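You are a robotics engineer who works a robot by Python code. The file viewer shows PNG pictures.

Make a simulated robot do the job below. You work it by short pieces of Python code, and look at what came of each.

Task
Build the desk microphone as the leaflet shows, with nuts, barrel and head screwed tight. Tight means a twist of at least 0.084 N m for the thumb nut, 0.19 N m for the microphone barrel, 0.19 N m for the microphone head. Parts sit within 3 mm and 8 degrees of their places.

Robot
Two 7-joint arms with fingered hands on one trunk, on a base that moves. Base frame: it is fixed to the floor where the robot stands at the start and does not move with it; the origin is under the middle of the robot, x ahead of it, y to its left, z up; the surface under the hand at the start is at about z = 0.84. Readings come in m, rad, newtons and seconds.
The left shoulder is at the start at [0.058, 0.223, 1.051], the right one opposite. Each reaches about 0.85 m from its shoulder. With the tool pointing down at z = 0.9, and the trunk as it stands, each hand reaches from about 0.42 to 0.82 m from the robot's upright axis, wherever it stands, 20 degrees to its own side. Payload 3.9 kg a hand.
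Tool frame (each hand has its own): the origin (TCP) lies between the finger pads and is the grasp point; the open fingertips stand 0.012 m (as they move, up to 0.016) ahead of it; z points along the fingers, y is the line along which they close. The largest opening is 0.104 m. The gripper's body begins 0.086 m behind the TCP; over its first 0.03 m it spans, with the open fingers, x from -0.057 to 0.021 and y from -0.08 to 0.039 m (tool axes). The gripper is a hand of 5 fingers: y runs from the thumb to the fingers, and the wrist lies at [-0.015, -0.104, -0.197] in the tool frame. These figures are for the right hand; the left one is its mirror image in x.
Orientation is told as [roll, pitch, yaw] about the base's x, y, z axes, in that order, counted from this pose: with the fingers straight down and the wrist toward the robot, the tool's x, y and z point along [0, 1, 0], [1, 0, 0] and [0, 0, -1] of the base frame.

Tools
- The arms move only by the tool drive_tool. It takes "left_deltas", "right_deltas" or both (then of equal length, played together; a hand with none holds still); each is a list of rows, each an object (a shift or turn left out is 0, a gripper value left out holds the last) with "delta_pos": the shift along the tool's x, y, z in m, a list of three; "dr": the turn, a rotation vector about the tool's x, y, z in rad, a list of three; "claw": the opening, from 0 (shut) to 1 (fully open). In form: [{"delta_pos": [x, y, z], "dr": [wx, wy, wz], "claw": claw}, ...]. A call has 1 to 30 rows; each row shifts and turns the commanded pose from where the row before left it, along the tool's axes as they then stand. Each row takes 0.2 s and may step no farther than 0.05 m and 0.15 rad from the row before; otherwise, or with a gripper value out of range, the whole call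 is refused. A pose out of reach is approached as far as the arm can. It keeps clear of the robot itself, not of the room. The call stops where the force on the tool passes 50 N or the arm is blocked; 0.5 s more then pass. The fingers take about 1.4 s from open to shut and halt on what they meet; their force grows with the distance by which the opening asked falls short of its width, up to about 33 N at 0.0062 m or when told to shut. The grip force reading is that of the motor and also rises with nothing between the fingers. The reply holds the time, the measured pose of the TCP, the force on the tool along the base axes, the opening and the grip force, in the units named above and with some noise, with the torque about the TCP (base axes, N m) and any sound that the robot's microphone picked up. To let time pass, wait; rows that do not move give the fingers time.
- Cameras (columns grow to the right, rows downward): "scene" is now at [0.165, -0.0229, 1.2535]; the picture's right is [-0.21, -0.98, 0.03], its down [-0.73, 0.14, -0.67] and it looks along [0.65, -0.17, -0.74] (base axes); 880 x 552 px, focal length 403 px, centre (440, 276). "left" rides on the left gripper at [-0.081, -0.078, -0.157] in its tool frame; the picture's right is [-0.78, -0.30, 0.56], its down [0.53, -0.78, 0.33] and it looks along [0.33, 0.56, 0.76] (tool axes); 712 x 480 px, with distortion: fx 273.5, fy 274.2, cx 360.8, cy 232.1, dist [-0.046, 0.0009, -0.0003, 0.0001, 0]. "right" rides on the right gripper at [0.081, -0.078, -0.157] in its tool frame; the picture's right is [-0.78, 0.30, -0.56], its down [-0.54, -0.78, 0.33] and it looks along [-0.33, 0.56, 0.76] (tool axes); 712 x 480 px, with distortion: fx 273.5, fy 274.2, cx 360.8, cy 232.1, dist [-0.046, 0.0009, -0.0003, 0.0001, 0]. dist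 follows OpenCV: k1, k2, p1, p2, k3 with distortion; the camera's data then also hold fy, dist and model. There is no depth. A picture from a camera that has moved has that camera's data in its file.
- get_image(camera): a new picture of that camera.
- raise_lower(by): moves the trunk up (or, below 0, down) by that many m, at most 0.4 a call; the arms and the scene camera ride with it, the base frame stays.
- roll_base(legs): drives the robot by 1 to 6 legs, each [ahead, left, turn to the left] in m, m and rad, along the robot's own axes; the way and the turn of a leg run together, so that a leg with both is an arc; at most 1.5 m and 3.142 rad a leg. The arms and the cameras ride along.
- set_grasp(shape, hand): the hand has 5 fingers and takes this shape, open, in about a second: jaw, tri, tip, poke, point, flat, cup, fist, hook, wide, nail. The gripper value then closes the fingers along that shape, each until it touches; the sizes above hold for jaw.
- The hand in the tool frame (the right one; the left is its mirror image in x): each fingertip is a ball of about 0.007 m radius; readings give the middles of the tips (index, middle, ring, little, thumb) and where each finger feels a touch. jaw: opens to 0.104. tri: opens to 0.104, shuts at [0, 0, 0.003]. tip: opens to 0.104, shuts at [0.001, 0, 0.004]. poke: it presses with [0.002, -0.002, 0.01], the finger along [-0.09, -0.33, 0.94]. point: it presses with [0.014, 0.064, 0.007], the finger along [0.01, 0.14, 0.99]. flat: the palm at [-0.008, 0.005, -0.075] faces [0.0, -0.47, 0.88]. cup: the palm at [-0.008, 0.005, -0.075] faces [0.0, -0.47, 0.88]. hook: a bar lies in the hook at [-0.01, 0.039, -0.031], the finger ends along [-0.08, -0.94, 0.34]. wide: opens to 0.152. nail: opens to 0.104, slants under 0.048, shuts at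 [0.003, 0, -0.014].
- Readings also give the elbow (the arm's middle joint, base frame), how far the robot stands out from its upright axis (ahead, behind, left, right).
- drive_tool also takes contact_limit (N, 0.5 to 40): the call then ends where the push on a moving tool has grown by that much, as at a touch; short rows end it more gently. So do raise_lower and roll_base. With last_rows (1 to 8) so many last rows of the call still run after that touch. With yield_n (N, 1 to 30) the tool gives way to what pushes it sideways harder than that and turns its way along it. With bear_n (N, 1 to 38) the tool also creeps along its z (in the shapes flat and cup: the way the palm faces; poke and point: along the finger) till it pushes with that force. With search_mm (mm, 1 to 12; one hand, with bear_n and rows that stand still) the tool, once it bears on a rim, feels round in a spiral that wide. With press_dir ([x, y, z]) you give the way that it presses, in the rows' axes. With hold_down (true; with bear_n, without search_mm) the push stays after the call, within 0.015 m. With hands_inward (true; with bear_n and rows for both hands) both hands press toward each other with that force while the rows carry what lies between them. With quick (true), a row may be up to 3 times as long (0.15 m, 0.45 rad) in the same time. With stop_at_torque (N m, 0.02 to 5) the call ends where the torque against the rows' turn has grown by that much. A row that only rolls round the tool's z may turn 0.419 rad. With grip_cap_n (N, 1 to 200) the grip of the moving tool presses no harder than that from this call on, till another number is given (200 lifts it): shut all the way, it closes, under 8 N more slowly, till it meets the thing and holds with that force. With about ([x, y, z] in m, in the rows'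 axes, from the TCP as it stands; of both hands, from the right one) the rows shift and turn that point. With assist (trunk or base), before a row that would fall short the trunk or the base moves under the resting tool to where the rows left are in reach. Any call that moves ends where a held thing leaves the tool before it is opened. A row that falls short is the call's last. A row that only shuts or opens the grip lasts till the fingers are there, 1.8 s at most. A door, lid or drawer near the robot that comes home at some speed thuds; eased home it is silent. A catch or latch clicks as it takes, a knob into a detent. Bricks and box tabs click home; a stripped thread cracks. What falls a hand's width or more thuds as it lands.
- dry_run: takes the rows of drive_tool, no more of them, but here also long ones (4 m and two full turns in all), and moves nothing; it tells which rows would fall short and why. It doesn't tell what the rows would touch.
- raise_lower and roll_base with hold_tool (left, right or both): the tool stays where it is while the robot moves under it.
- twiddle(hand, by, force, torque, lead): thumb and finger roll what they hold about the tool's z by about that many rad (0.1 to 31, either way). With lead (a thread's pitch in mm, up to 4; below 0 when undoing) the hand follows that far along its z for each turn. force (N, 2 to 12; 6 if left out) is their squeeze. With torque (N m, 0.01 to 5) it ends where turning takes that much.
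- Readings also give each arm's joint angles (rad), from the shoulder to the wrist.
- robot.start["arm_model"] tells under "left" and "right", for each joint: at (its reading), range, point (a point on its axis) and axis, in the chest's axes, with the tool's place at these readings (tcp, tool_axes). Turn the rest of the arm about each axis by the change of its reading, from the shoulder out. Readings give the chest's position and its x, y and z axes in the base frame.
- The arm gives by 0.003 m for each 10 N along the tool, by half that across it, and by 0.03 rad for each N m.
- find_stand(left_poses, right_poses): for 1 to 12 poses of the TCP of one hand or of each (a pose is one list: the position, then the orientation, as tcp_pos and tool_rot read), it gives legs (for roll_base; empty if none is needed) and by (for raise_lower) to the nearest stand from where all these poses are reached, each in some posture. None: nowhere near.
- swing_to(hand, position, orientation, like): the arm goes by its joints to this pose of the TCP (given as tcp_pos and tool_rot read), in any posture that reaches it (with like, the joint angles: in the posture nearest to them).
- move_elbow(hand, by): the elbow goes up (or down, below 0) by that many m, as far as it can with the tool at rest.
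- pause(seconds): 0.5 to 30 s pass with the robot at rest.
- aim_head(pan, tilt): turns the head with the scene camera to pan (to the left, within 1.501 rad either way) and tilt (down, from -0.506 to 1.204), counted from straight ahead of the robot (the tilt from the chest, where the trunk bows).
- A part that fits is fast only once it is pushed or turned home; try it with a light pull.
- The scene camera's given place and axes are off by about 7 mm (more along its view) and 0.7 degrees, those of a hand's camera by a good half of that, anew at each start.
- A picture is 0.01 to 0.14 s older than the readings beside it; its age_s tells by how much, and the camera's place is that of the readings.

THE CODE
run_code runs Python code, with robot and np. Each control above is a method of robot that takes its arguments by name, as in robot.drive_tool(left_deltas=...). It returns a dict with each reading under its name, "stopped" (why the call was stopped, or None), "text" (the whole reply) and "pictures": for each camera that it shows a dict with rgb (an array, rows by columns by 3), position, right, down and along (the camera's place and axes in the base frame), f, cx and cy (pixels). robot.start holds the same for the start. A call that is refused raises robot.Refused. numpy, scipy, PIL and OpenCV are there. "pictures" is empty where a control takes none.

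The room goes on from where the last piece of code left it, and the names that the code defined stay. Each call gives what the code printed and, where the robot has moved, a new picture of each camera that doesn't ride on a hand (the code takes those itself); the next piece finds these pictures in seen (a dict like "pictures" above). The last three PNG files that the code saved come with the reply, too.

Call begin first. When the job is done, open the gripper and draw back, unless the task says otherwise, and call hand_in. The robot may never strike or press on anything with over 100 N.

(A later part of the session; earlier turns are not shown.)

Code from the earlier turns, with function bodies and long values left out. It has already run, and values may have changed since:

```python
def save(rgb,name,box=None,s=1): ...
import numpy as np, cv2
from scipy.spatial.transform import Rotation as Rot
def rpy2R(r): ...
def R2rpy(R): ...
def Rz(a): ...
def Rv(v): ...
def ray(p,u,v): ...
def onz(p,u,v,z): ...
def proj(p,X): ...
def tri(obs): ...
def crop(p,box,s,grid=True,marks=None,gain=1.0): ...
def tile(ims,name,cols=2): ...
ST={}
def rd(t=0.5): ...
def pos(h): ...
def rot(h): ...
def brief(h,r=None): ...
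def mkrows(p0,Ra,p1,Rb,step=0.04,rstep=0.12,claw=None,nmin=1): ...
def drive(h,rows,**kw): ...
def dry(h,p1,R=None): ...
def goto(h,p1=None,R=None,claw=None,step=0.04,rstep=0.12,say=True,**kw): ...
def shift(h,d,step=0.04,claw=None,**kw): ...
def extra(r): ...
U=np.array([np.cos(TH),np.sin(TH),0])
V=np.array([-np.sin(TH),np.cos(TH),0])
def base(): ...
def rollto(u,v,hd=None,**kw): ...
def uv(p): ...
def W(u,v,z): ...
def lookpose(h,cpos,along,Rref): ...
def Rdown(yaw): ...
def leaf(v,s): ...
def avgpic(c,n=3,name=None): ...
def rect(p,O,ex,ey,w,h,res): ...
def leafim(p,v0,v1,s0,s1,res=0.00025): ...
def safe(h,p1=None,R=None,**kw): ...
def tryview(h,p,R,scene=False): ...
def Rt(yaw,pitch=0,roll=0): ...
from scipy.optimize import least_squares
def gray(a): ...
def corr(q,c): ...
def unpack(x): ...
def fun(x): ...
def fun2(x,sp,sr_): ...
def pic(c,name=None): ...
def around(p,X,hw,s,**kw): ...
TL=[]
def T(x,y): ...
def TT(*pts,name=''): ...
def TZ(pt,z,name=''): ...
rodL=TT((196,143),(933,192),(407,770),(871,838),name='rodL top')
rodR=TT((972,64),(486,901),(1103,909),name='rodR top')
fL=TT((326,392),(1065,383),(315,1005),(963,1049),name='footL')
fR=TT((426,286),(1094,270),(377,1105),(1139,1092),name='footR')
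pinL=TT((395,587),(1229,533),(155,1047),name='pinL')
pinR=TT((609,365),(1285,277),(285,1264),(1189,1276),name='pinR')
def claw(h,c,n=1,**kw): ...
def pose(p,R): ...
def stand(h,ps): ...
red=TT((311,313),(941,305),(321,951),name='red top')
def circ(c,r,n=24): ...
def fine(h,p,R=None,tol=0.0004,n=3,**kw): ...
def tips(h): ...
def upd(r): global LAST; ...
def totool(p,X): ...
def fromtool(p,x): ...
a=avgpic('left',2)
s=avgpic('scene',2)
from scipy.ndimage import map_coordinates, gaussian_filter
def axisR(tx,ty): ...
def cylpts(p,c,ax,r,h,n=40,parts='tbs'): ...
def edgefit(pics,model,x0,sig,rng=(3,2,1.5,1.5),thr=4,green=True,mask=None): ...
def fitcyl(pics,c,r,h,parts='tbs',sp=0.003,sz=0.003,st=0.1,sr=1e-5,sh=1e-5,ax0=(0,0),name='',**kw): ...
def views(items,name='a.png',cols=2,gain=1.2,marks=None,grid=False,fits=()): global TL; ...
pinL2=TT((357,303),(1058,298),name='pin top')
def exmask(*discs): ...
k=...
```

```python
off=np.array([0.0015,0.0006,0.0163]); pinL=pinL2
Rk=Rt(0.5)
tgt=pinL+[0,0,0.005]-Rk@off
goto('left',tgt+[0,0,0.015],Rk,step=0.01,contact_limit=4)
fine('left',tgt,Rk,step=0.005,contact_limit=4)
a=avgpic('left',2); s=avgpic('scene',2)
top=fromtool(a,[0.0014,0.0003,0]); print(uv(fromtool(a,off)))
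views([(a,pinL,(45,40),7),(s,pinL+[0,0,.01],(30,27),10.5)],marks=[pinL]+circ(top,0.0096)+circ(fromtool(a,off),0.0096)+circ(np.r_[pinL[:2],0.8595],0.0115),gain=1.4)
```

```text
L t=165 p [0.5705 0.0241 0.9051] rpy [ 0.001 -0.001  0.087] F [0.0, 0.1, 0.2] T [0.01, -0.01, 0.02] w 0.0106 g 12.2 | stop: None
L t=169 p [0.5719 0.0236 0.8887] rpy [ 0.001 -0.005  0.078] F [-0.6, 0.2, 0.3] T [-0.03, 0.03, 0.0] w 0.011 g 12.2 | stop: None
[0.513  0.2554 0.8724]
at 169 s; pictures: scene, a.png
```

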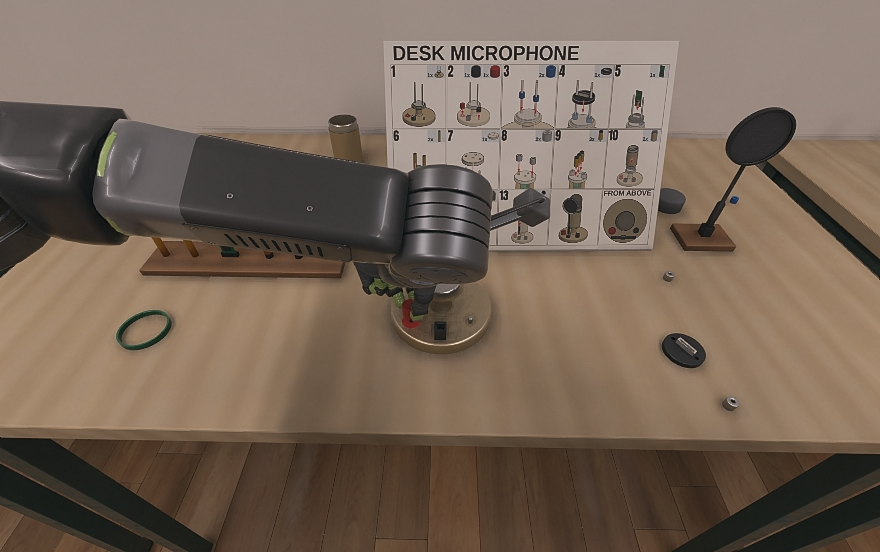

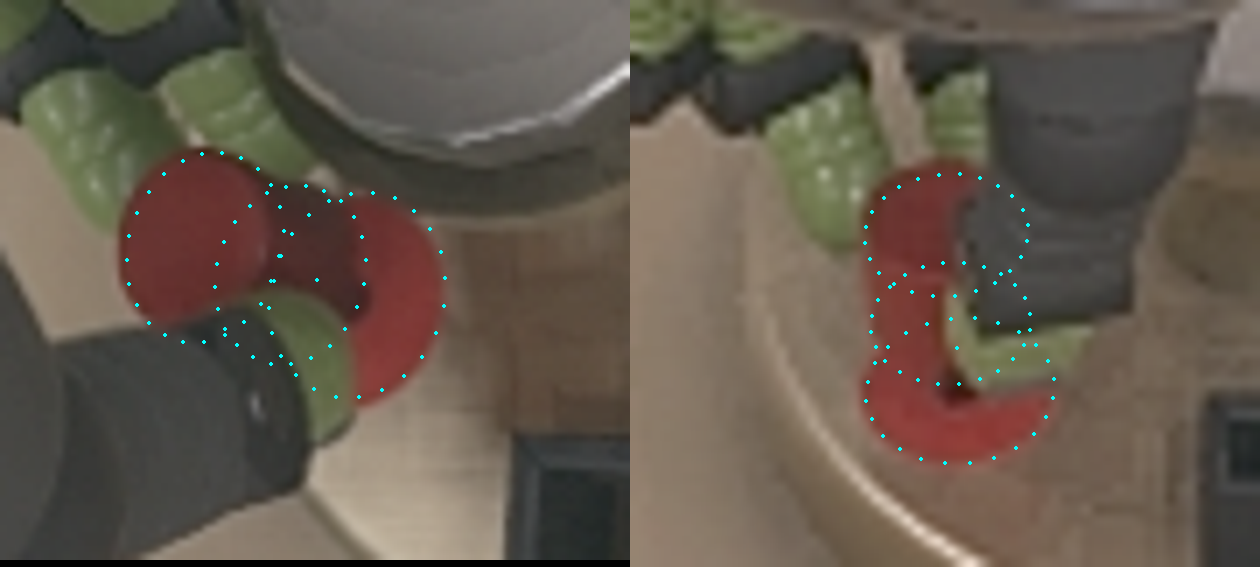

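```python
def down(h,d,lim=3,step=0.002,**kw):
    r=shift(h,[0,0,-d],step=step,contact_limit=lim,**kw); st=r['stopped']; rd(); 
    print('down:',uv(pos(h)),'F',uv(np.array(ST[h+'_mean force'])).round(1),'w',ST[h+'_grip_width'],'stop:',st,[l for l in extra(r) if 'touch:' not in l and 'joints allow' not in l]); return r
down('left',0.015,4)
print(uv(pos('left')+rot('left')@off))
```

```text
down: [0.513  0.2549 0.8833] F [-0.3 -1.2  0.7] w 0.0116 stop: stopped in row 6 (left hand): the force on the tool changed by as much as was asked; the commanded pose now lies on the row's line, as far along as the tool got ["stopped in row 6 (left hand): the force on the tool changed by as much as was asked; the commanded pose now lies on the row's line, as far along as the tool got"]
[0.5129 0.2565 0.867 ]
at 171 s; pictures: scene
```

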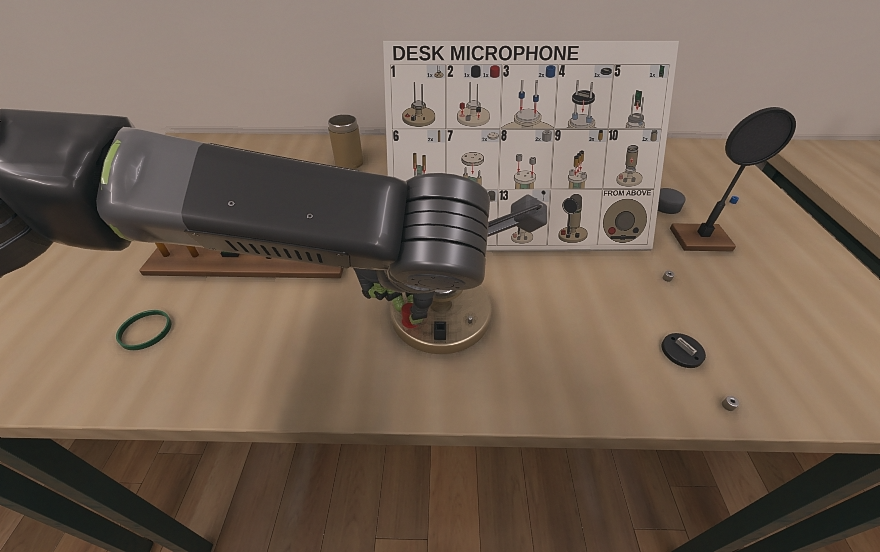

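```python
def report(h,r):
    print(r['stopped'],[l for l in extra(r) if 'touch:' not in l and 'joints allow' not in l and l!=r['stopped']]); rd()
    print('at',uv(pos(h)),'rpy',np.round(ST[h+'_tool_rot'],3),'F',uv(np.array(ST[h+'_mean force'])).round(1),'w',ST[h+'_grip_width'],'g',ST[h+'_finger_force'])
r=drive('left',[{}]*3,bear_n=8,search_mm=3); report('left',r); tips('left')
a=avgpic('left',2); s=avgpic('scene',2)
views([(a,pinL,(45,40),7),(s,pinL+[0,0,.01],(30,27),10.5)],marks=circ(np.r_[pinL[:2],0.8595+0.017],0.0096)+circ(np.r_[pinL[:2],0.8595],0.0115),gain=1.4)
```

```text
stopped in row 3 (left hand): it sank and bears again, or is held from two sides; the commanded pose is now the measured one ['heard: snap']
at [0.513  0.2525 0.875 ] rpy [ 0.001 -0.007  0.078] F [-0.4 -0.7  3.4] w 0.0115 g 11.8
tips [[-9.5, 10.9, 4.2], [8.8, 13.9, 3.2], [0.4, -13.6, 2.3]] w 0.0115 g 11.8 ['left_touch: [[-0.0062, 0.007, 0.0044], [0.0069, 0.0099, 0.0045], -, -, [0.0013, -0.0086, 0.0041]]']
at 175 s; pictures: scene, a.png
```

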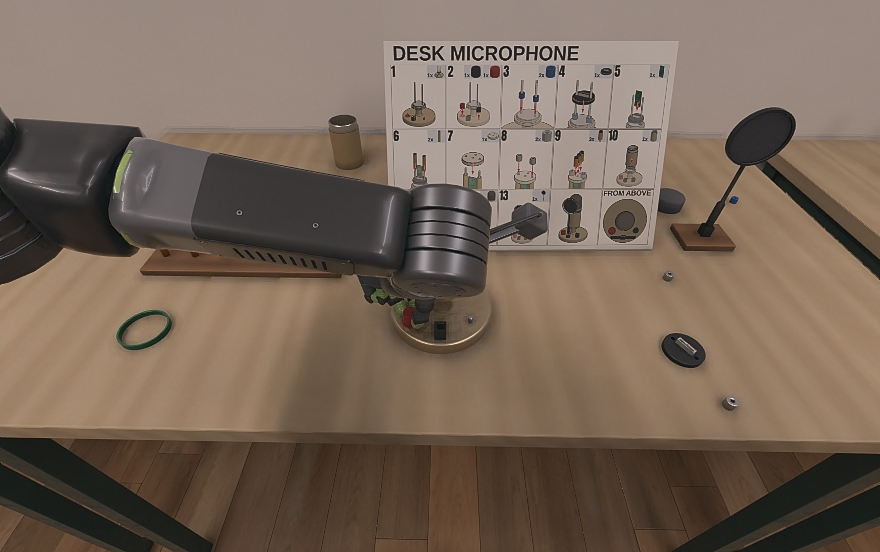

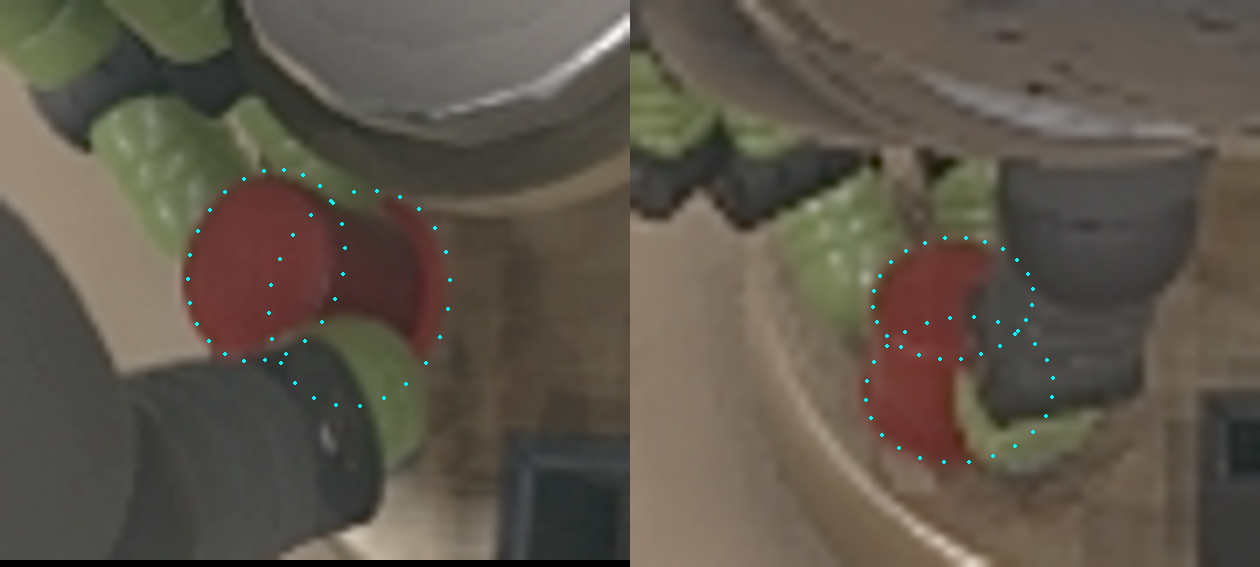

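```python
claw('left',0.3); 
shift('left',[0,0,0.03]+0.003*V,step=0.005,contact_limit=4); print(ST['stopped'])
safe('left',W(0.49,0.30,0.98),step=0.02)
a=avgpic('left',2); s=avgpic('scene',2)
views([(a,pinL,(45,40),6),(s,pinL+[0,0,.01],(30,27),9)],marks=circ(np.r_[pinL[:2],0.8595+0.017],0.0096),gain=1.4)
safe('left',W(0.45,0.42,1.12),Rt(0))
safe('right',W(0.42,0.0,1.16),Rt(-0.2))
upd(robot.set_grasp(shape='tri',hand='right')); claw('right',0.36)
rollto(0.02,0.52); rollto(0.16,0.52)
upd(robot.aim_head(pan=-0.1,tilt=0.55))
print(uv(pos('right')),dry('right',W(0.865,0.41,0.86),Rt(-0.6)))
```

```text
None
L t=180 p [0.5687 0.074  0.9795] rpy [ 0.001 -0.004  0.078] F [-0.8, -0.2, 0.3] T [0.01, 0.01, -0.02] w 0.031 g 0.1 | stop: None
L t=182 p [0.5801 0.2035 1.1195] rpy [-0.003  0.001 -0.417] F [-0.7, -0.2, 0.5] T [-0.01, 0.04, -0.01] w 0.0309 g 0.2 | stop: None
R t=184 p [ 0.3844 -0.1693  1.1591] rpy [ 0.002 -0.005 -0.62 ] F [0.5, -0.2, -0.4] T [0.0, 0.0, 0.03] w 0.0 g 0.1 | stop: None
base uv [ 0.0213  0.5223 -0.425 ] None []
base uv [ 0.1593  0.5205 -0.416 ] None []
[0.5602 0.3035 1.1577] right hand would fall short: row 5, 6, 7, 8 (row 5: joint 2 at its end (1 is at the shoulder); short by 0.016 m and 0.017 rad; another posture of the arm reaches the last pose; with assist the robot looks for a place from which the rows are in reach)
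right fingertips at the last pose, as now bent (base frame): [[0.977, 0.006, 0.857], [0.962, -0.003, 0.857], [0.931, 0.016, 0.917], [0.92, 0.011, 0.923], [0.942, 0.046, 0.858]]
at 192 s; pictures: scene, a.png
```

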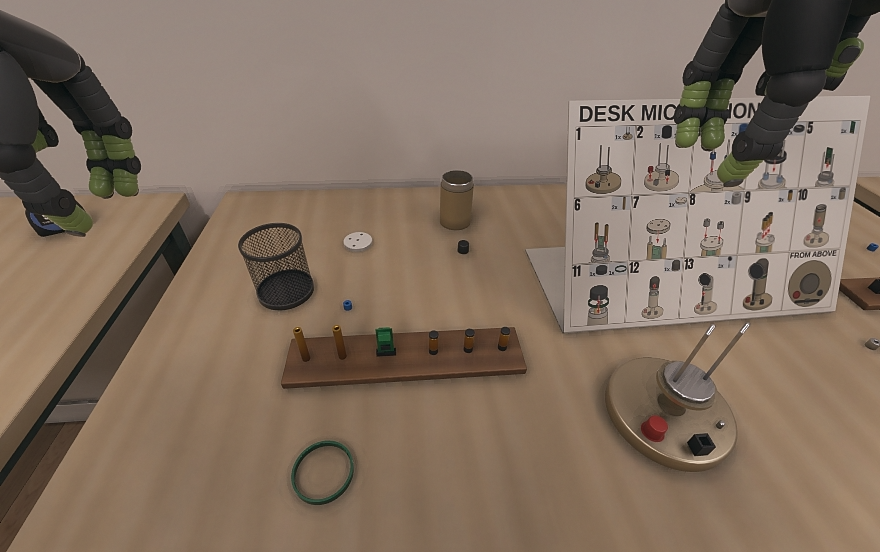

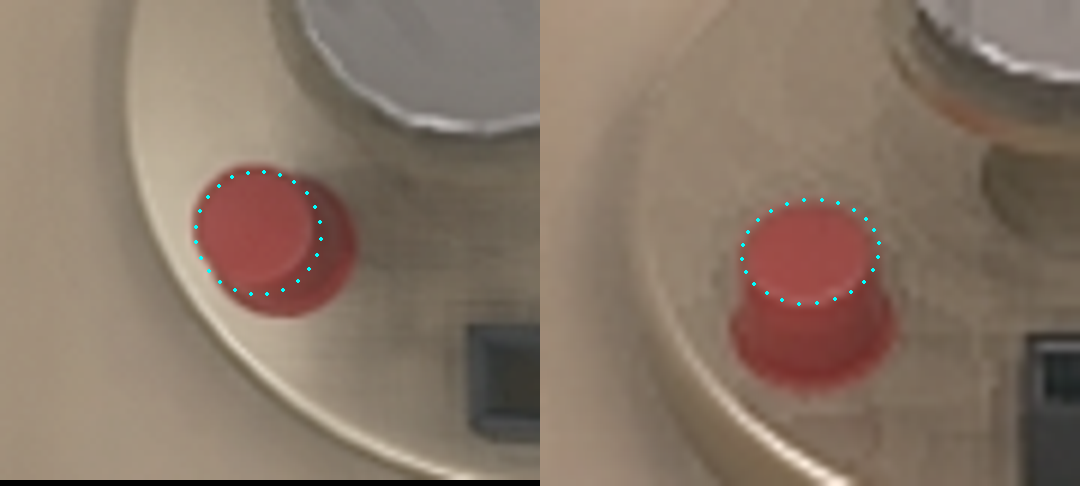

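```python
def dryseq(h,seq):
    rows=[]; p=pos(h); R=rot(h)
    for p1,R1 in seq:
        rows+=mkrows(p,R,np.array(p1),R1,0.07,0.25); p=np.array(p1); R=R1
    t=robot.dry_run(**{h+'_deltas':rows[:30]})['text']; return t.split('\n')[0][:260]
print(ST['right_joint angles'],uv(np.array(ST['right_elbow'])))
for y in (-0.6,-0.4,-0.2,0,0.3):
    print(y,dryseq('right',[(W(0.7,0.42,1.12),Rt(y)),(W(0.865,0.42,1.0),Rt(y)),(W(0.865,0.41,0.855),Rt(y))]))
s=avgpic('scene',2)
bk=fitcyl([s],W(0.866,0.409,0.8555),0.0085,0.015,sr=0.001,sz=0.0005,st=1e-4,sh=0.001,name='black')
br=fitcyl([s],W(0.955,0.409,0.93),0.029,0.089,sr=0.001,sz=0.004,st=1e-4,sh=0.004,name='barrel',rng=(4,3,2,1.5))
views([(s,W(0.9,0.41,0.88),(40,50),8)],fits=[bk,br])
```

```text
[-0.391, 2.251, 1.457, 1.955, 1.789, -1.752, 1.218] [0.3385 0.0559 1.2364]
-0.6 right hand would fall short: row 2, 3, 4, 5, 6, 7, 8, 9 (row 2: joint 2 at its end (1 is at the shoulder); short by 0.016 m and 0.035 rad; another posture of the arm reaches the last pose; with assist the robot looks for a place from which the rows are in reac
-0.4 right hand would fall short: row 3, 4, 5, 6, 7, 8, 9 (row 3: joint 2 at its end (1 is at the shoulder); short by 0.065 m and 0.07 rad; another posture of the arm reaches the last pose; with assist the robot looks for a place from which the rows are in reach)
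-0.2 right hand would fall short: row 3, 4, 5, 6, 7, 8, 9 (row 3: joint 2 at its end (1 is at the shoulder); short by 0.049 m and 0.0 rad; another posture of the arm reaches the last pose; with assist the robot looks for a place from which the rows are in reach)
0 right hand would fall short: row 3, 4, 5, 6, 7, 8, 9 (row 3: joint 2 at its end (1 is at the shoulder); short by 0.03 m and 0.035 rad; another posture of the arm reaches the last pose; with assist the robot looks for a place from which the rows are in reach)
0.3 right hand would fall short: row 4, 5, 6, 7, 8, 9 (row 4: joint 2 at its end (1 is at the shoulder); short by 0.063 m and 0.0 rad; another posture of the arm reaches the last pose; with assist the robot looks for a place from which the rows are in reach)
black top [0.8674 0.4097 0.8555] bot [0.8674 0.4097 0.8402] lean(u,v) deg [-0.  0.] r 0.0095 h 0.0154 {'n': [79], 'inl': 75, 'med': 0.08}
barrel top [0.9557 0.4125 0.936 ] bot [0.9557 0.4125 0.8418] lean(u,v) deg [-0. -0.] r 0.0290 h 0.0942 {'n': [86], 'inl': 72, 'med': 0.13}
at 192 s; pictures: scene, a.png
```

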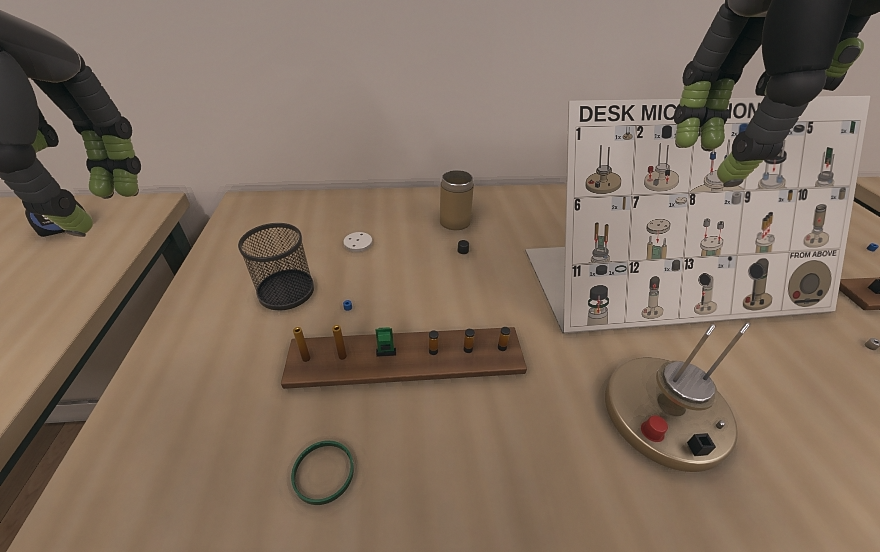

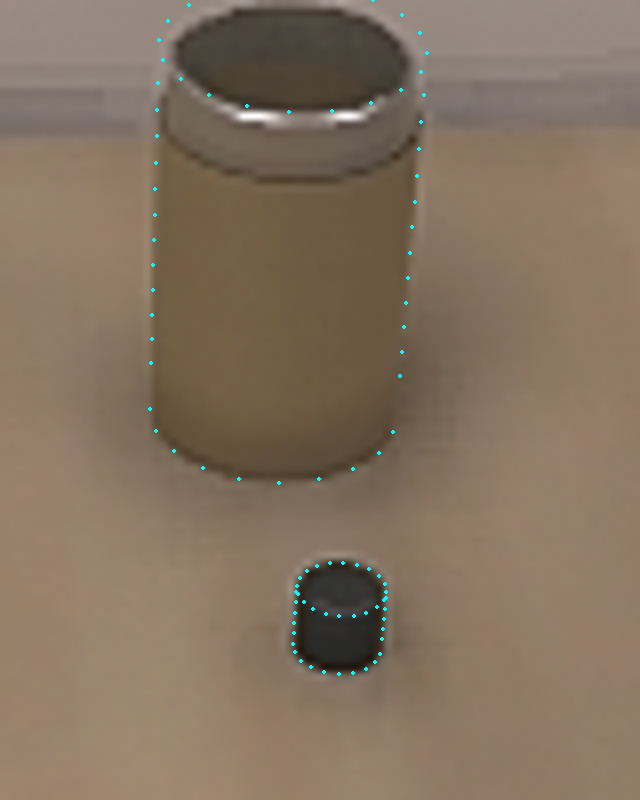

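```python
open('k.py','w').write('''
AM=robot.start['arm_model']
def fk(h,q):
    m=AM[h]; Rr=np.eye(3); t=np.zeros(3); pts=[]
    for i in range(7):
        p=np.array(m['point'][i]); a=np.array(m['axis'][i]); a=a/np.linalg.norm(a)
        pts.append(Rr@p+t); Ri=Rv(a*(q[i]-m['at'][i])); t=Rr@(p-Ri@p)+t; Rr=Rr@Ri
    Rc=np.array(ST['chest axes']).T; c=np.array(ST['chest position'])
    return c+Rc@(Rr@np.array(m['tcp'])+t), Rc@Rr@np.array(m['tool_axes']).T, np.array([c+Rc@p for p in pts])
def ik(h,p,R,q0,w=0.003):
    rg=np.array(AM[h]['range']); mid=rg.mean(1); hw=(rg[:,1]-rg[:,0])/2
    def f(q):
        a,b,_=fk(h,q); return np.r_[a-p,0.2*Rot.from_matrix(b.T@R).as_rotvec(),w*((q-mid)/hw)**3]
    s=least_squares(f,np.clip(q0,rg[:,0]+0.01,rg[:,1]-0.01),bounds=(rg[:,0],rg[:,1]))
    return s.x,float(np.linalg.norm(s.fun[:6]))
def jq(h): return np.array(ST[h+'_joint angles'])
''')
exec(open('k.py').read())
a_,b_,pts=fk('right',jq('right')); print(a_-pos('right'),pts[3]-ST['right_elbow'],Rot.from_matrix(b_.T@rot('right')).as_rotvec())
print(jq('left'))
for p_,y in [(W(0.865,0.41,0.855),-0.6),(W(0.865,0.41,0.855),-0.3),(W(0.7,0.40,1.14),-0.3),(pos('right'),-0.2)]:
    q,e=ik('right',p_,Rt(y),[2.2,0.5,-1.3,1.3,1.5,-1.6,1.0]); pts=fk('right',q)[2]; print(q,round(e,4),'elbow',uv(pts[3]),'wrist',uv(pts[5]))
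q0=jq('right')
for s_ in np.linspace(0,1,7):
    a_,b_,pts=fk('right',q0+s_*(q-q0)); print(uv(a_),uv(pts[3]),uv(pts[5]))
```

```text
[-0.0015  0.0031  0.0032] [-0.0003  0.003   0.0012] [0.002  0.0028 0.0008]
[ 2.409  0.923 -1.421  1.991  1.653 -1.712  1.073]
[ 1.7473  0.1947 -1.5784  0.98    0.9441 -1.4578  1.4246] 0.0 elbow [0.5426 0.2567 1.053 ] wrist [0.7704 0.4566 1.0523]
[ 1.6967  0.2971 -1.4797  1.1005  0.9155 -1.3357  1.1572] 0.0 elbow [0.5362 0.2235 1.0388] wrist [0.7608 0.4266 1.0523]
[ 2.4478  0.4733 -1.6593  1.498   1.5561 -1.6776  1.2611] 0.0 elbow [0.4469 0.1692 1.2452] wrist [0.5958 0.4165 1.3373]
[ 2.5876  0.8992 -1.4954  1.9536  1.7274 -1.8472  1.2277] 0.0 elbow [0.3615 0.0566 1.2167] wrist [0.4549 0.3096 1.355 ]
[0.5576 0.3057 1.1609] [0.3371 0.0586 1.2376] [0.451  0.3126 1.3575]
[0.5297 0.1814 1.1788] [0.239  0.0135 1.209 ] [0.4133 0.2032 1.3686]
[0.5064 0.113  1.1492] [ 0.1987 -0.0166  1.1346] [0.3868 0.1061 1.3381]
[0.5218 0.1209 1.1111] [ 0.2286 -0.0274  1.068 ] [0.4057 0.0679 1.2948]
[0.5532 0.1867 1.1052] [ 0.3005 -0.0173  1.0569] [0.4523 0.1066 1.2881]
[0.5663 0.2642 1.1268] [0.3608 0.0122 1.1153] [0.4748 0.2028 1.3215]
[0.5602 0.3035 1.1577] [0.3615 0.0566 1.2167] [0.4549 0.3096 1.355 ]
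at 192 s; pictures: none, as the robot has not moved
```

```python
r=upd(robot.swing_to(hand='right',position=[float(x) for x in pos('right')],orientation=[float(x) for x in R2rpy(Rt(-0.2))],like=[float(x) for x in q]))
print(r['stopped'],jq('right'),uv(np.array(ST['right_elbow'])))
Rk=Rt(-0.6)
print(dryseq('right',[(W(0.7,0.42,1.12),Rk),(W(0.865,0.42,1.0),Rk),(W(0.865,0.41,0.855),Rk)]))
safe('right',W(0.7,0.42,1.12),Rk); safe('right',W(0.85,0.43,1.0),Rk,step=0.025)
print(jq('right'),uv(np.array(ST['right_elbow'])))
safe('right',np.r_[bk['top'][:2],0.96],Rk,step=0.02);rd()
a=avgpic('right',2)
bk=fitcyl([a,s],bk['top'],0.0095,0.0155,sr=0.0003,sz=0.001,st=1e-4,sh=0.001,name='black')
views([(a,bk['top'],(90,60),5)],fits=[bk])
```

```text
Traceback (most recent call last):
  File "code31", line 2, in <module>
    r=upd(robot.swing_to(hand='right',position=[float(x) for x in pos('right')],orientation=[float(x) for x in R2rpy(Rt(-0.2))],like=[float(x) for x in q]))
          ~~~~~~~~~~~~~~^^^^^^^^^^^^^^^^^^^^^^^^^^^^^^^^^^^^^^^^^^^^^^^^^^^^^^^^^^^^^^^^^^^^^^^^^^^^^^^^^^^^^^^^^^^^^^^^^^^^^^^^^^^^^^^^^^^^^^^^^^^^^^^^^^^
Refused: it found no way there; nothing moved
at 192 s; pictures: scene
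```

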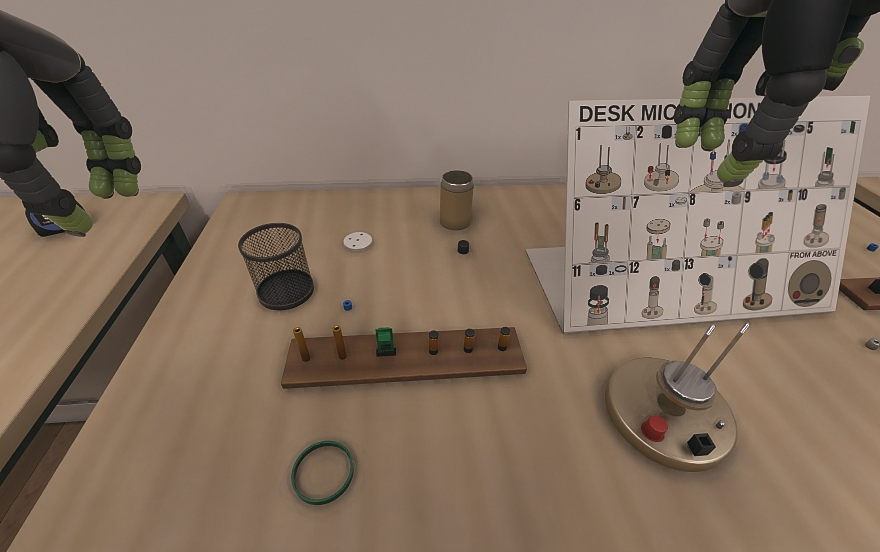

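```python
def pathcheck(h,q1):
    q0=jq(h); P=np.array([fk(h,q0+s_*(q1-q0))[0] for s_ in np.linspace(0,1,15)]); d=P[-1]-P[0]; L=np.linalg.norm(d)
    t=np.clip((P-P[0])@d/max(L*L,1e-9),0,1); dev=np.linalg.norm(P-P[0]-t[:,None]*d,axis=1).max()
    return round(dev,3),round(min(P[0,2],P[-1,2])-P[:,2].min(),3),round(P[:,2].min(),3),round((P@U).max(),3)
done=False
for p_ in [W(0.58,0.15,1.12),W(0.6,0.2,1.11),W(0.55,0.1,1.12)]:
    q,e=ik('right',p_,Rt(-0.2),[2.2,0.9,-1.3,1.6,1.5,-1.6,1.0]); pc=pathcheck('right',q); print(q,e,pc)
    if not done and pc[0]<0.17 and pc[1]<0.04:
        try:
            r=upd(robot.swing_to(hand='right',position=[float(x) for x in p_],orientation=[float(x) for x in R2rpy(Rt(-0.2))],like=[float(x) for x in q])); done=True; break
        except robot.Refused as ex_: print(ex_)
print(jq('right'),uv(pos('right')),uv(np.array(ST['right_elbow'])))
Rk=Rt(-0.6)
print(dryseq('right',[(W(0.7,0.42,1.12),Rk),(W(0.865,0.42,1.0),Rk),(W(0.865,0.41,0.855),Rk)]))
```

```text
[ 2.3532  1.2688 -1.3455  1.9075  1.5342 -1.835   0.7842] 4.710434932755136e-05 (np.float64(0.119), np.float64(0.029), np.float64(1.091), np.float64(0.58))
it found no way there; nothing moved
[ 2.3733  1.1601 -1.4327  1.9406  1.5333 -1.7805  0.9318] 3.9578378759245755e-05 (np.float64(0.152), np.float64(0.032), np.float64(1.078), np.float64(0.6))
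[ 2.318  1.145 -1.342  1.934  1.525 -1.824  0.934] [0.5992 0.2003 1.1099] [0.3469 0.008  1.1349]
every row is in reach
at 197 s; pictures: scene
```

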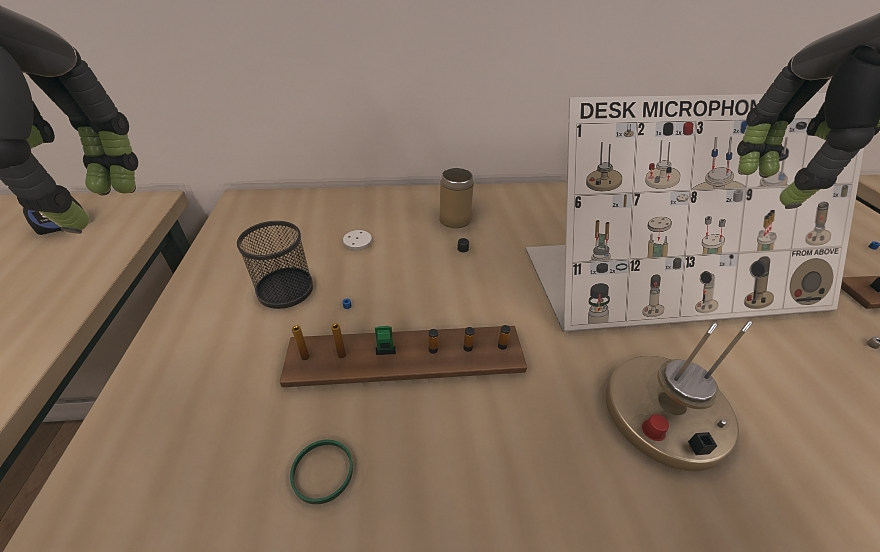

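```python
r=upd(robot.raise_lower(by=0.1)); print(r['stopped'],uv(np.array(ST['chest position'])),ST['chest axes'],uv(pos('right')),uv(pos('left')))
def elb(h): print('elbow',uv(np.array(ST[h+'_elbow'])),jq(h))
print(dryseq('right',[(W(0.7,0.42,1.15),Rk),(W(0.865,0.42,1.0),Rk),(W(0.865,0.41,0.855),Rk)]))
safe('right',W(0.7,0.42,1.15),Rk); elb('right'); safe('right',W(0.85,0.43,1.02),Rk,step=0.025); elb('right')
safe('right',np.r_[bk['top'][:2],0.97],Rk,step=0.02);rd(); elb('right')
a=avgpic('right',2)
bk=fitcyl([a,s],bk['top'],0.0095,0.0155,sr=0.0003,sz=0.001,st=1e-4,sh=0.001,name='black')
views([(a,bk['top'],(90,60),5)],fits=[bk])
```

```text
None [0.1449 0.5197 1.1607] [[0.9131, -0.4043, -0.0519], [0.4049, 0.9144, 0.0005], [0.0472, -0.0214, 0.9987]] [0.5991 0.1992 1.2078] [0.5904 0.7218 1.2183]
every row is in reach
R t=201 p [0.8145 0.0993 1.15  ] rpy [-0.002 -0.003 -1.019] F [-0.8, -0.5, -0.6] T [-0.01, -0.02, 0.0] w 0.0376 g 0.0 | stop: None
  off by 0.0043 m 0.004 rad
elbow [0.4664 0.2077 1.2971] [ 2.079  0.349 -1.616  1.47   1.33  -1.796  1.616]
R t=203 p [0.9506 0.0465 1.0235] rpy [-0.001 -0.004 -1.014] F [-0.5, 0.4, 0.9] T [0.01, 0.0, 0.01] w 0.0376 g 0.0 | stop: None
elbow [0.5069 0.2938 1.2085] [ 1.799  0.072 -1.716  0.778  1.159 -1.431  1.33 ]
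R t=204 p [0.9565 0.0251 0.968 ] rpy [ 0.003  0.002 -1.023] F [0.5, 0.6, -0.5] T [-0.01, 0.04, 0.03] w 0.0376 g 0.0 | stop: None
  off by 0.0042 m 0.006 rad
elbow [0.5115 0.2931 1.1774] [ 1.698  0.072 -1.747  0.709  1.126 -1.323  1.332]
black top [0.8673 0.4097 0.8556] bot [0.8673 0.4097 0.8402] lean(u,v) deg [-0.  0.] r 0.0096 h 0.0154 {'n': [63, 79], 'inl': 105, 'med': 0.15}
at 205 s; pictures: scene, a.png
```

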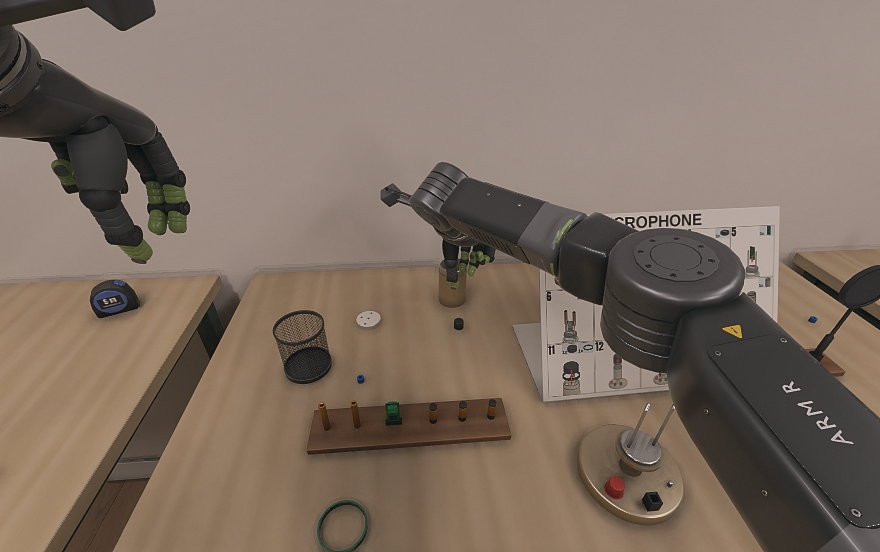

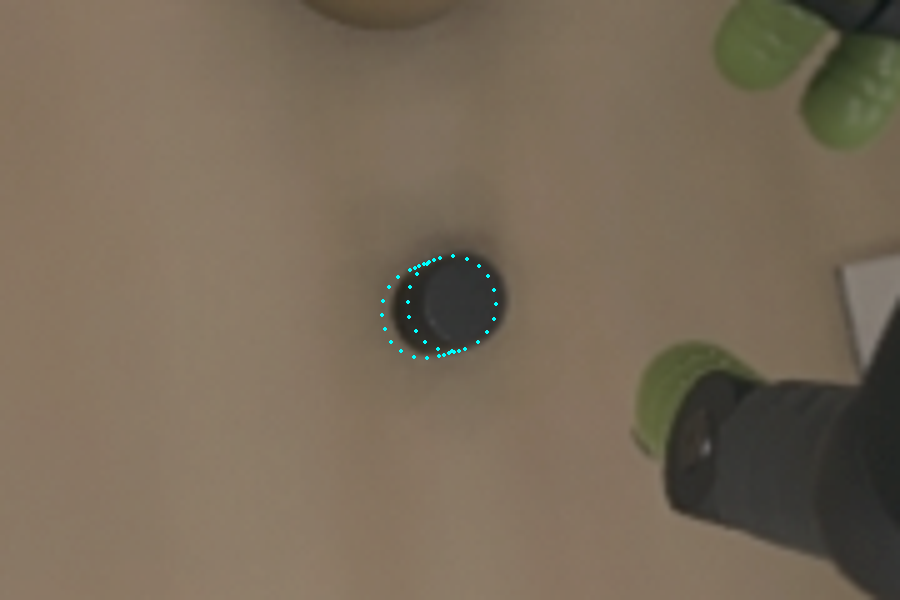

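```python
bk=fitcyl([a],bk['top']-0.002*V,0.0095,0.0155,sr=0.0002,sz=0.0003,st=1e-4,sh=0.0005,name='black')
goto('right',np.r_[bk['top'][:2],0.90],Rk,step=0.015,contact_limit=4); rd(); a=avgpic('right',2); elb('right')
bk=fitcyl([a],bk['top'],0.0095,0.0155,sr=0.0002,sz=0.0003,st=1e-4,sh=0.0005,name='black')
goto('right',np.r_[bk['top'][:2],0.86],Rk,step=0.01,contact_limit=4); elb('right')
down('right',0.014,3)
b=avgpic('right',2)
bk2=fitcyl([b],bk['top'],0.0095,0.0155,sr=0.0002,sz=0.0003,st=1e-4,sh=0.0005,name='black'); print(totool(b,bk2['top']))
views([(a,bk['top'],(50,40),6),(b,bk['top'],(50,40),6)],fits=[bk2])
```

```text
black top [0.8677 0.4073 0.8557] bot [0.8677 0.4073 0.8401] lean(u,v) deg [ 0. -0.] r 0.0097 h 0.0155 {'n': [78], 'inl': 65, 'med': 0.1}
R t=208 p [0.9581 0.0194 0.9008] rpy [ 0.002  0.002 -1.015] F [0.6, 0.5, 1.1] T [0.0, 0.0, -0.01] w 0.0376 g 0.0 | stop: None
elbow [0.5124 0.3007 1.1409] [ 1.583  0.054 -1.754  0.654  1.061 -1.229  1.354]
black top [0.8686 0.4102 0.8557] bot [0.8686 0.4102 0.8392] lean(u,v) deg [ 0. -0.] r 0.0096 h 0.0165 {'n': [79], 'inl': 65, 'med': 0.1}
R t=211 p [0.9617 0.0232 0.8613] rpy [ 0.002  0.002 -1.015] F [-0.5, 0.3, 0.2] T [0.01, 0.0, 0.02] w 0.0376 g 0.1 | stop: None
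elbow [0.5087 0.3151 1.1224] [ 1.522  0.005 -1.805  0.564  1.073 -1.152  1.361]
down: [0.8697 0.4115 0.8515] F [-0.  -0.1  0.9] w 0.038 stop: stopped in row 7 (right hand): the force on the tool changed by as much as was asked; the commanded pose now lies on the row's line, as far along as the tool got ["stopped in row 7 (right hand): the force on the tool changed by as much as was asked; the commanded pose now lies on the row's line, as far along as the tool got"]
black top [0.868  0.4097 0.8557] bot [0.868  0.4097 0.839 ] lean(u,v) deg [-0. -0.] r 0.0093 h 0.0167 {'n': [74], 'inl': 69, 'med': 0.11}
[-0.0025 -0.0005 -0.0042]
at 213 s; pictures: scene, a.png
```

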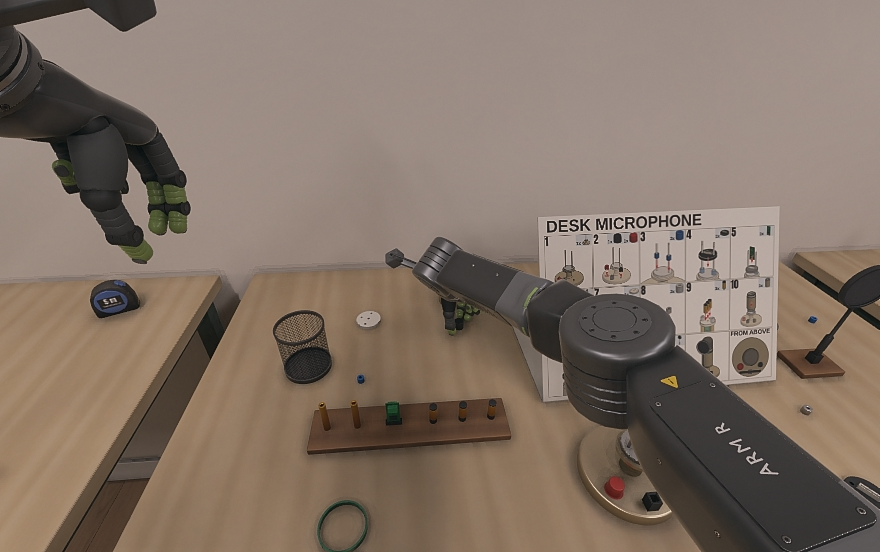

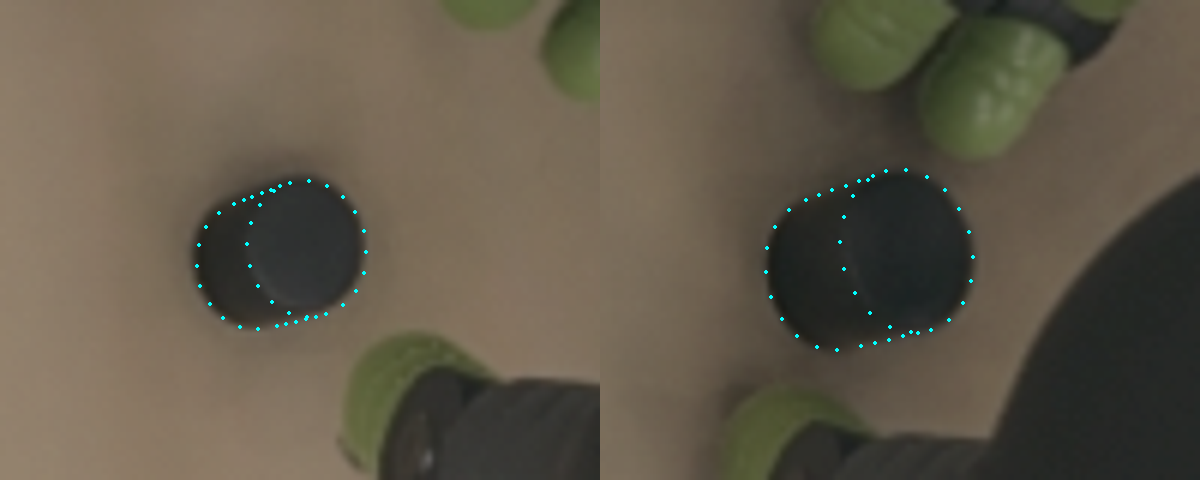

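```python
bk2=fitcyl([b],bk2['top']+[0,0,0.0013],0.0094,0.0167,sr=0.0002,sz=0.0001,st=1e-4,sh=0.0002,name='black')
g=np.r_[bk2['top'][:2],0.8552]-Rk@[0,0.0007,0]
fine('right',g,Rk,tol=0.0006)
claw('right',0,grip_cap_n=12); rd(); tips('right'); a=avgpic('right',2)
kb=fitcyl([a],bk2['top'],0.0094,0.0167,sr=0.0001,sz=0.0001,st=1e-4,name='black',green=False,rng=(2,1.5,1.5)); print(totool(a,kb['top']),totool(a,kb['bot']))
offb=totool(a,kb['bot'])
shift('right',[0,0,0.04],step=0.01); rd(); tips('right')
safe('right',W(0.85,0.43,1.02),Rk,step=0.025); safe('right',W(0.66,0.40,1.12),Rk,step=0.03); elb('right')
b=avgpic('right',2)
views([(a,kb['top'],(40,35),7),(b,fromtool(b,totool(a,kb['top'])),(40,35),7)],fits=[kb],gain=1.6)
rollto(0.02,0.52); rollto(0.02,0.217)
upd(robot.aim_head(pan=0,tilt=0.8))
print(uv(pos('right')),uv(pos('left')))
```

```text
black top [0.8679 0.4107 0.857 ] bot [0.8679 0.4107 0.8403] lean(u,v) deg [-0. -0.] r 0.0092 h 0.0167 {'n': [76], 'inl': 71, 'med': 0.11}
R t=217 p [0.9599 0.023  0.8546] rpy [-0.001  0.005 -1.017] F [-0.5, 0.2, 0.4] T [0.0, 0.0, -0.02] w 0.0385 g 0.1 | stop: None
tips [[7.8, 10.6, 3.9], [-8.7, 11.8, 3.7], [0.5, -14.7, 3.6]] w 0.0121 g 8.8 ['right_touch: [[0.005, 0.0067, 0.0055], [-0.0062, 0.0067, 0.0051], -, -, [-0.0016, -0.0106, 0.0041]]']
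black top [0.8669 0.4109 0.857 ] bot [0.8669 0.4109 0.8403] lean(u,v) deg [ 0. -0.] r 0.0092 h 0.0167 {'n': [70], 'inl': 52, 'med': 0.17}
[-0.0006 -0.0012 -0.002 ] [-0.0005 -0.0012  0.0147]
tips [[9.7, 10.2, 3.7], [-7.8, 12.4, 4.2], [-0.4, -14.9, 2.5]] w 0.0113 g 11.9 ['right_touch: [[0.0044, 0.0062, 0.0036], [-0.0059, 0.0075, 0.005], -, -, [-0.0005, -0.0108, 0.0042]]']
R t=222 p [0.9533 0.0493 1.0211] rpy [-0.003  0.003 -1.017] F [-0.3, 0.2, -0.3] T [-0.03, -0.03, 0.01] w 0.0113 g 11.7 | stop: None
R t=224 p [0.7661 0.0988 1.1186] rpy [-0.002 -0.002 -1.018] F [0.1, -1.0, -0.8] T [0.01, 0.0, 0.04] w 0.0107 g 12.4 | stop: None
elbow [0.4533 0.1642 1.2926] [ 2.093  0.476 -1.665  1.744  1.367 -1.784  1.77 ]
base uv [ 0.0191  0.5219 -0.418 ] None ['right_touch: [[0.0052, 0.0059, 0.0037], [-0.0058, 0.0074, 0.005], -, -, [-0.0005, -0.011, 0.0041]]']
base uv [ 0.0193  0.2168 -0.422 ] None ['right_touch: [[0.006, 0.0058, 0.0039], [-0.0058, 0.0066, 0.0049], -, -, [-0.0016, -0.0106, 0.0045]]']
[0.5186 0.0957 1.1186] [0.4498 0.4203 1.2203]
at 230 s; pictures: scene, a.png
```

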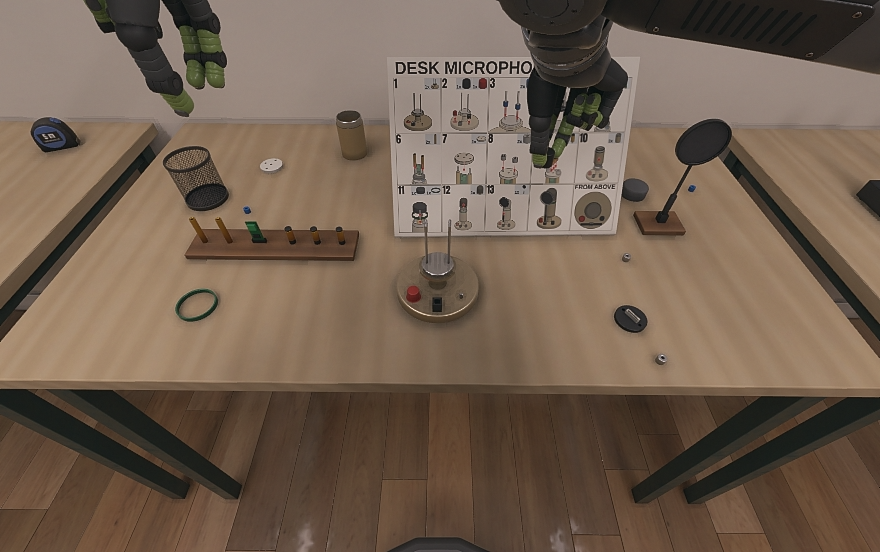

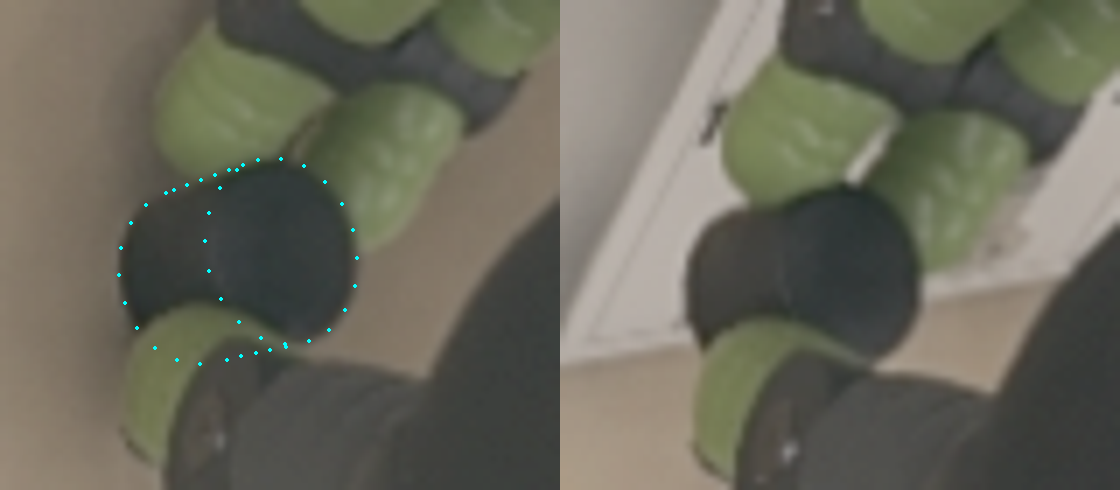

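```python
upd(robot.raise_lower(by=-0.1)); upd(robot.aim_head(pan=0,tilt=0.62)); print(uv(pos('right')))
Rk=Rt(-0.55)
safe('right',W(0.50,0.15,0.99),Rk,step=0.02)
safe('right',W(0.505,0.168,0.915),Rk,step=0.015,contact_limit=4); rd(); tips('right')
a=avgpic('right',2); s=avgpic('scene',2)
kb=fitcyl([a],fromtool(a,[-0.0006,-0.003,-0.002]),0.0092,0.0167,sr=0.0001,sz=0.0003,st=0.03,name='black',green=False); print(totool(a,kb['top']),totool(a,kb['bot']))
views([(a,pinR+[0,0,0.02],(55,45),6),(s,pinR+[0,0,0.02],(33,27),10)],marks=[pinR],fits=[kb],gain=1.5)
```

```text
[0.5199 0.0949 1.0185]
R t=234 p [ 0.5176 -0.0641  0.9912] rpy [ 0.001  0.001 -0.966] F [0.1, 0.7, -0.7] T [0.02, 0.0, -0.02] w 0.0117 g 12.5 | stop: None
R t=238 p [ 0.5292 -0.0521  0.9117] rpy [ 0.001  0.001 -0.966] F [0.3, -0.1, 0.1] T [0.04, 0.03, 0.0] w 0.0117 g 11.5 | stop: None
tips [[8.4, 8.9, 2.9], [-7.9, 11.9, 3.9], [0.3, -15.8, 2.3]] w 0.0117 g 11.7 ['right_touch: [[0.0056, 0.0057, 0.0035], [-0.0057, 0.0069, 0.0046], -, -, [-0.0009, -0.0111, 0.0031]]']
black top [0.5026 0.1676 0.9135] bot [0.5029 0.1681 0.8968] lean(u,v) deg [-1.1 -1.9] r 0.0091 h 0.0167 {'n': [68], 'inl': 50, 'med': 0.16}
[-0.0008 -0.0023 -0.002 ] [-0.0002 -0.0023  0.0147]
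at 239 s; pictures: scene, a.png
```

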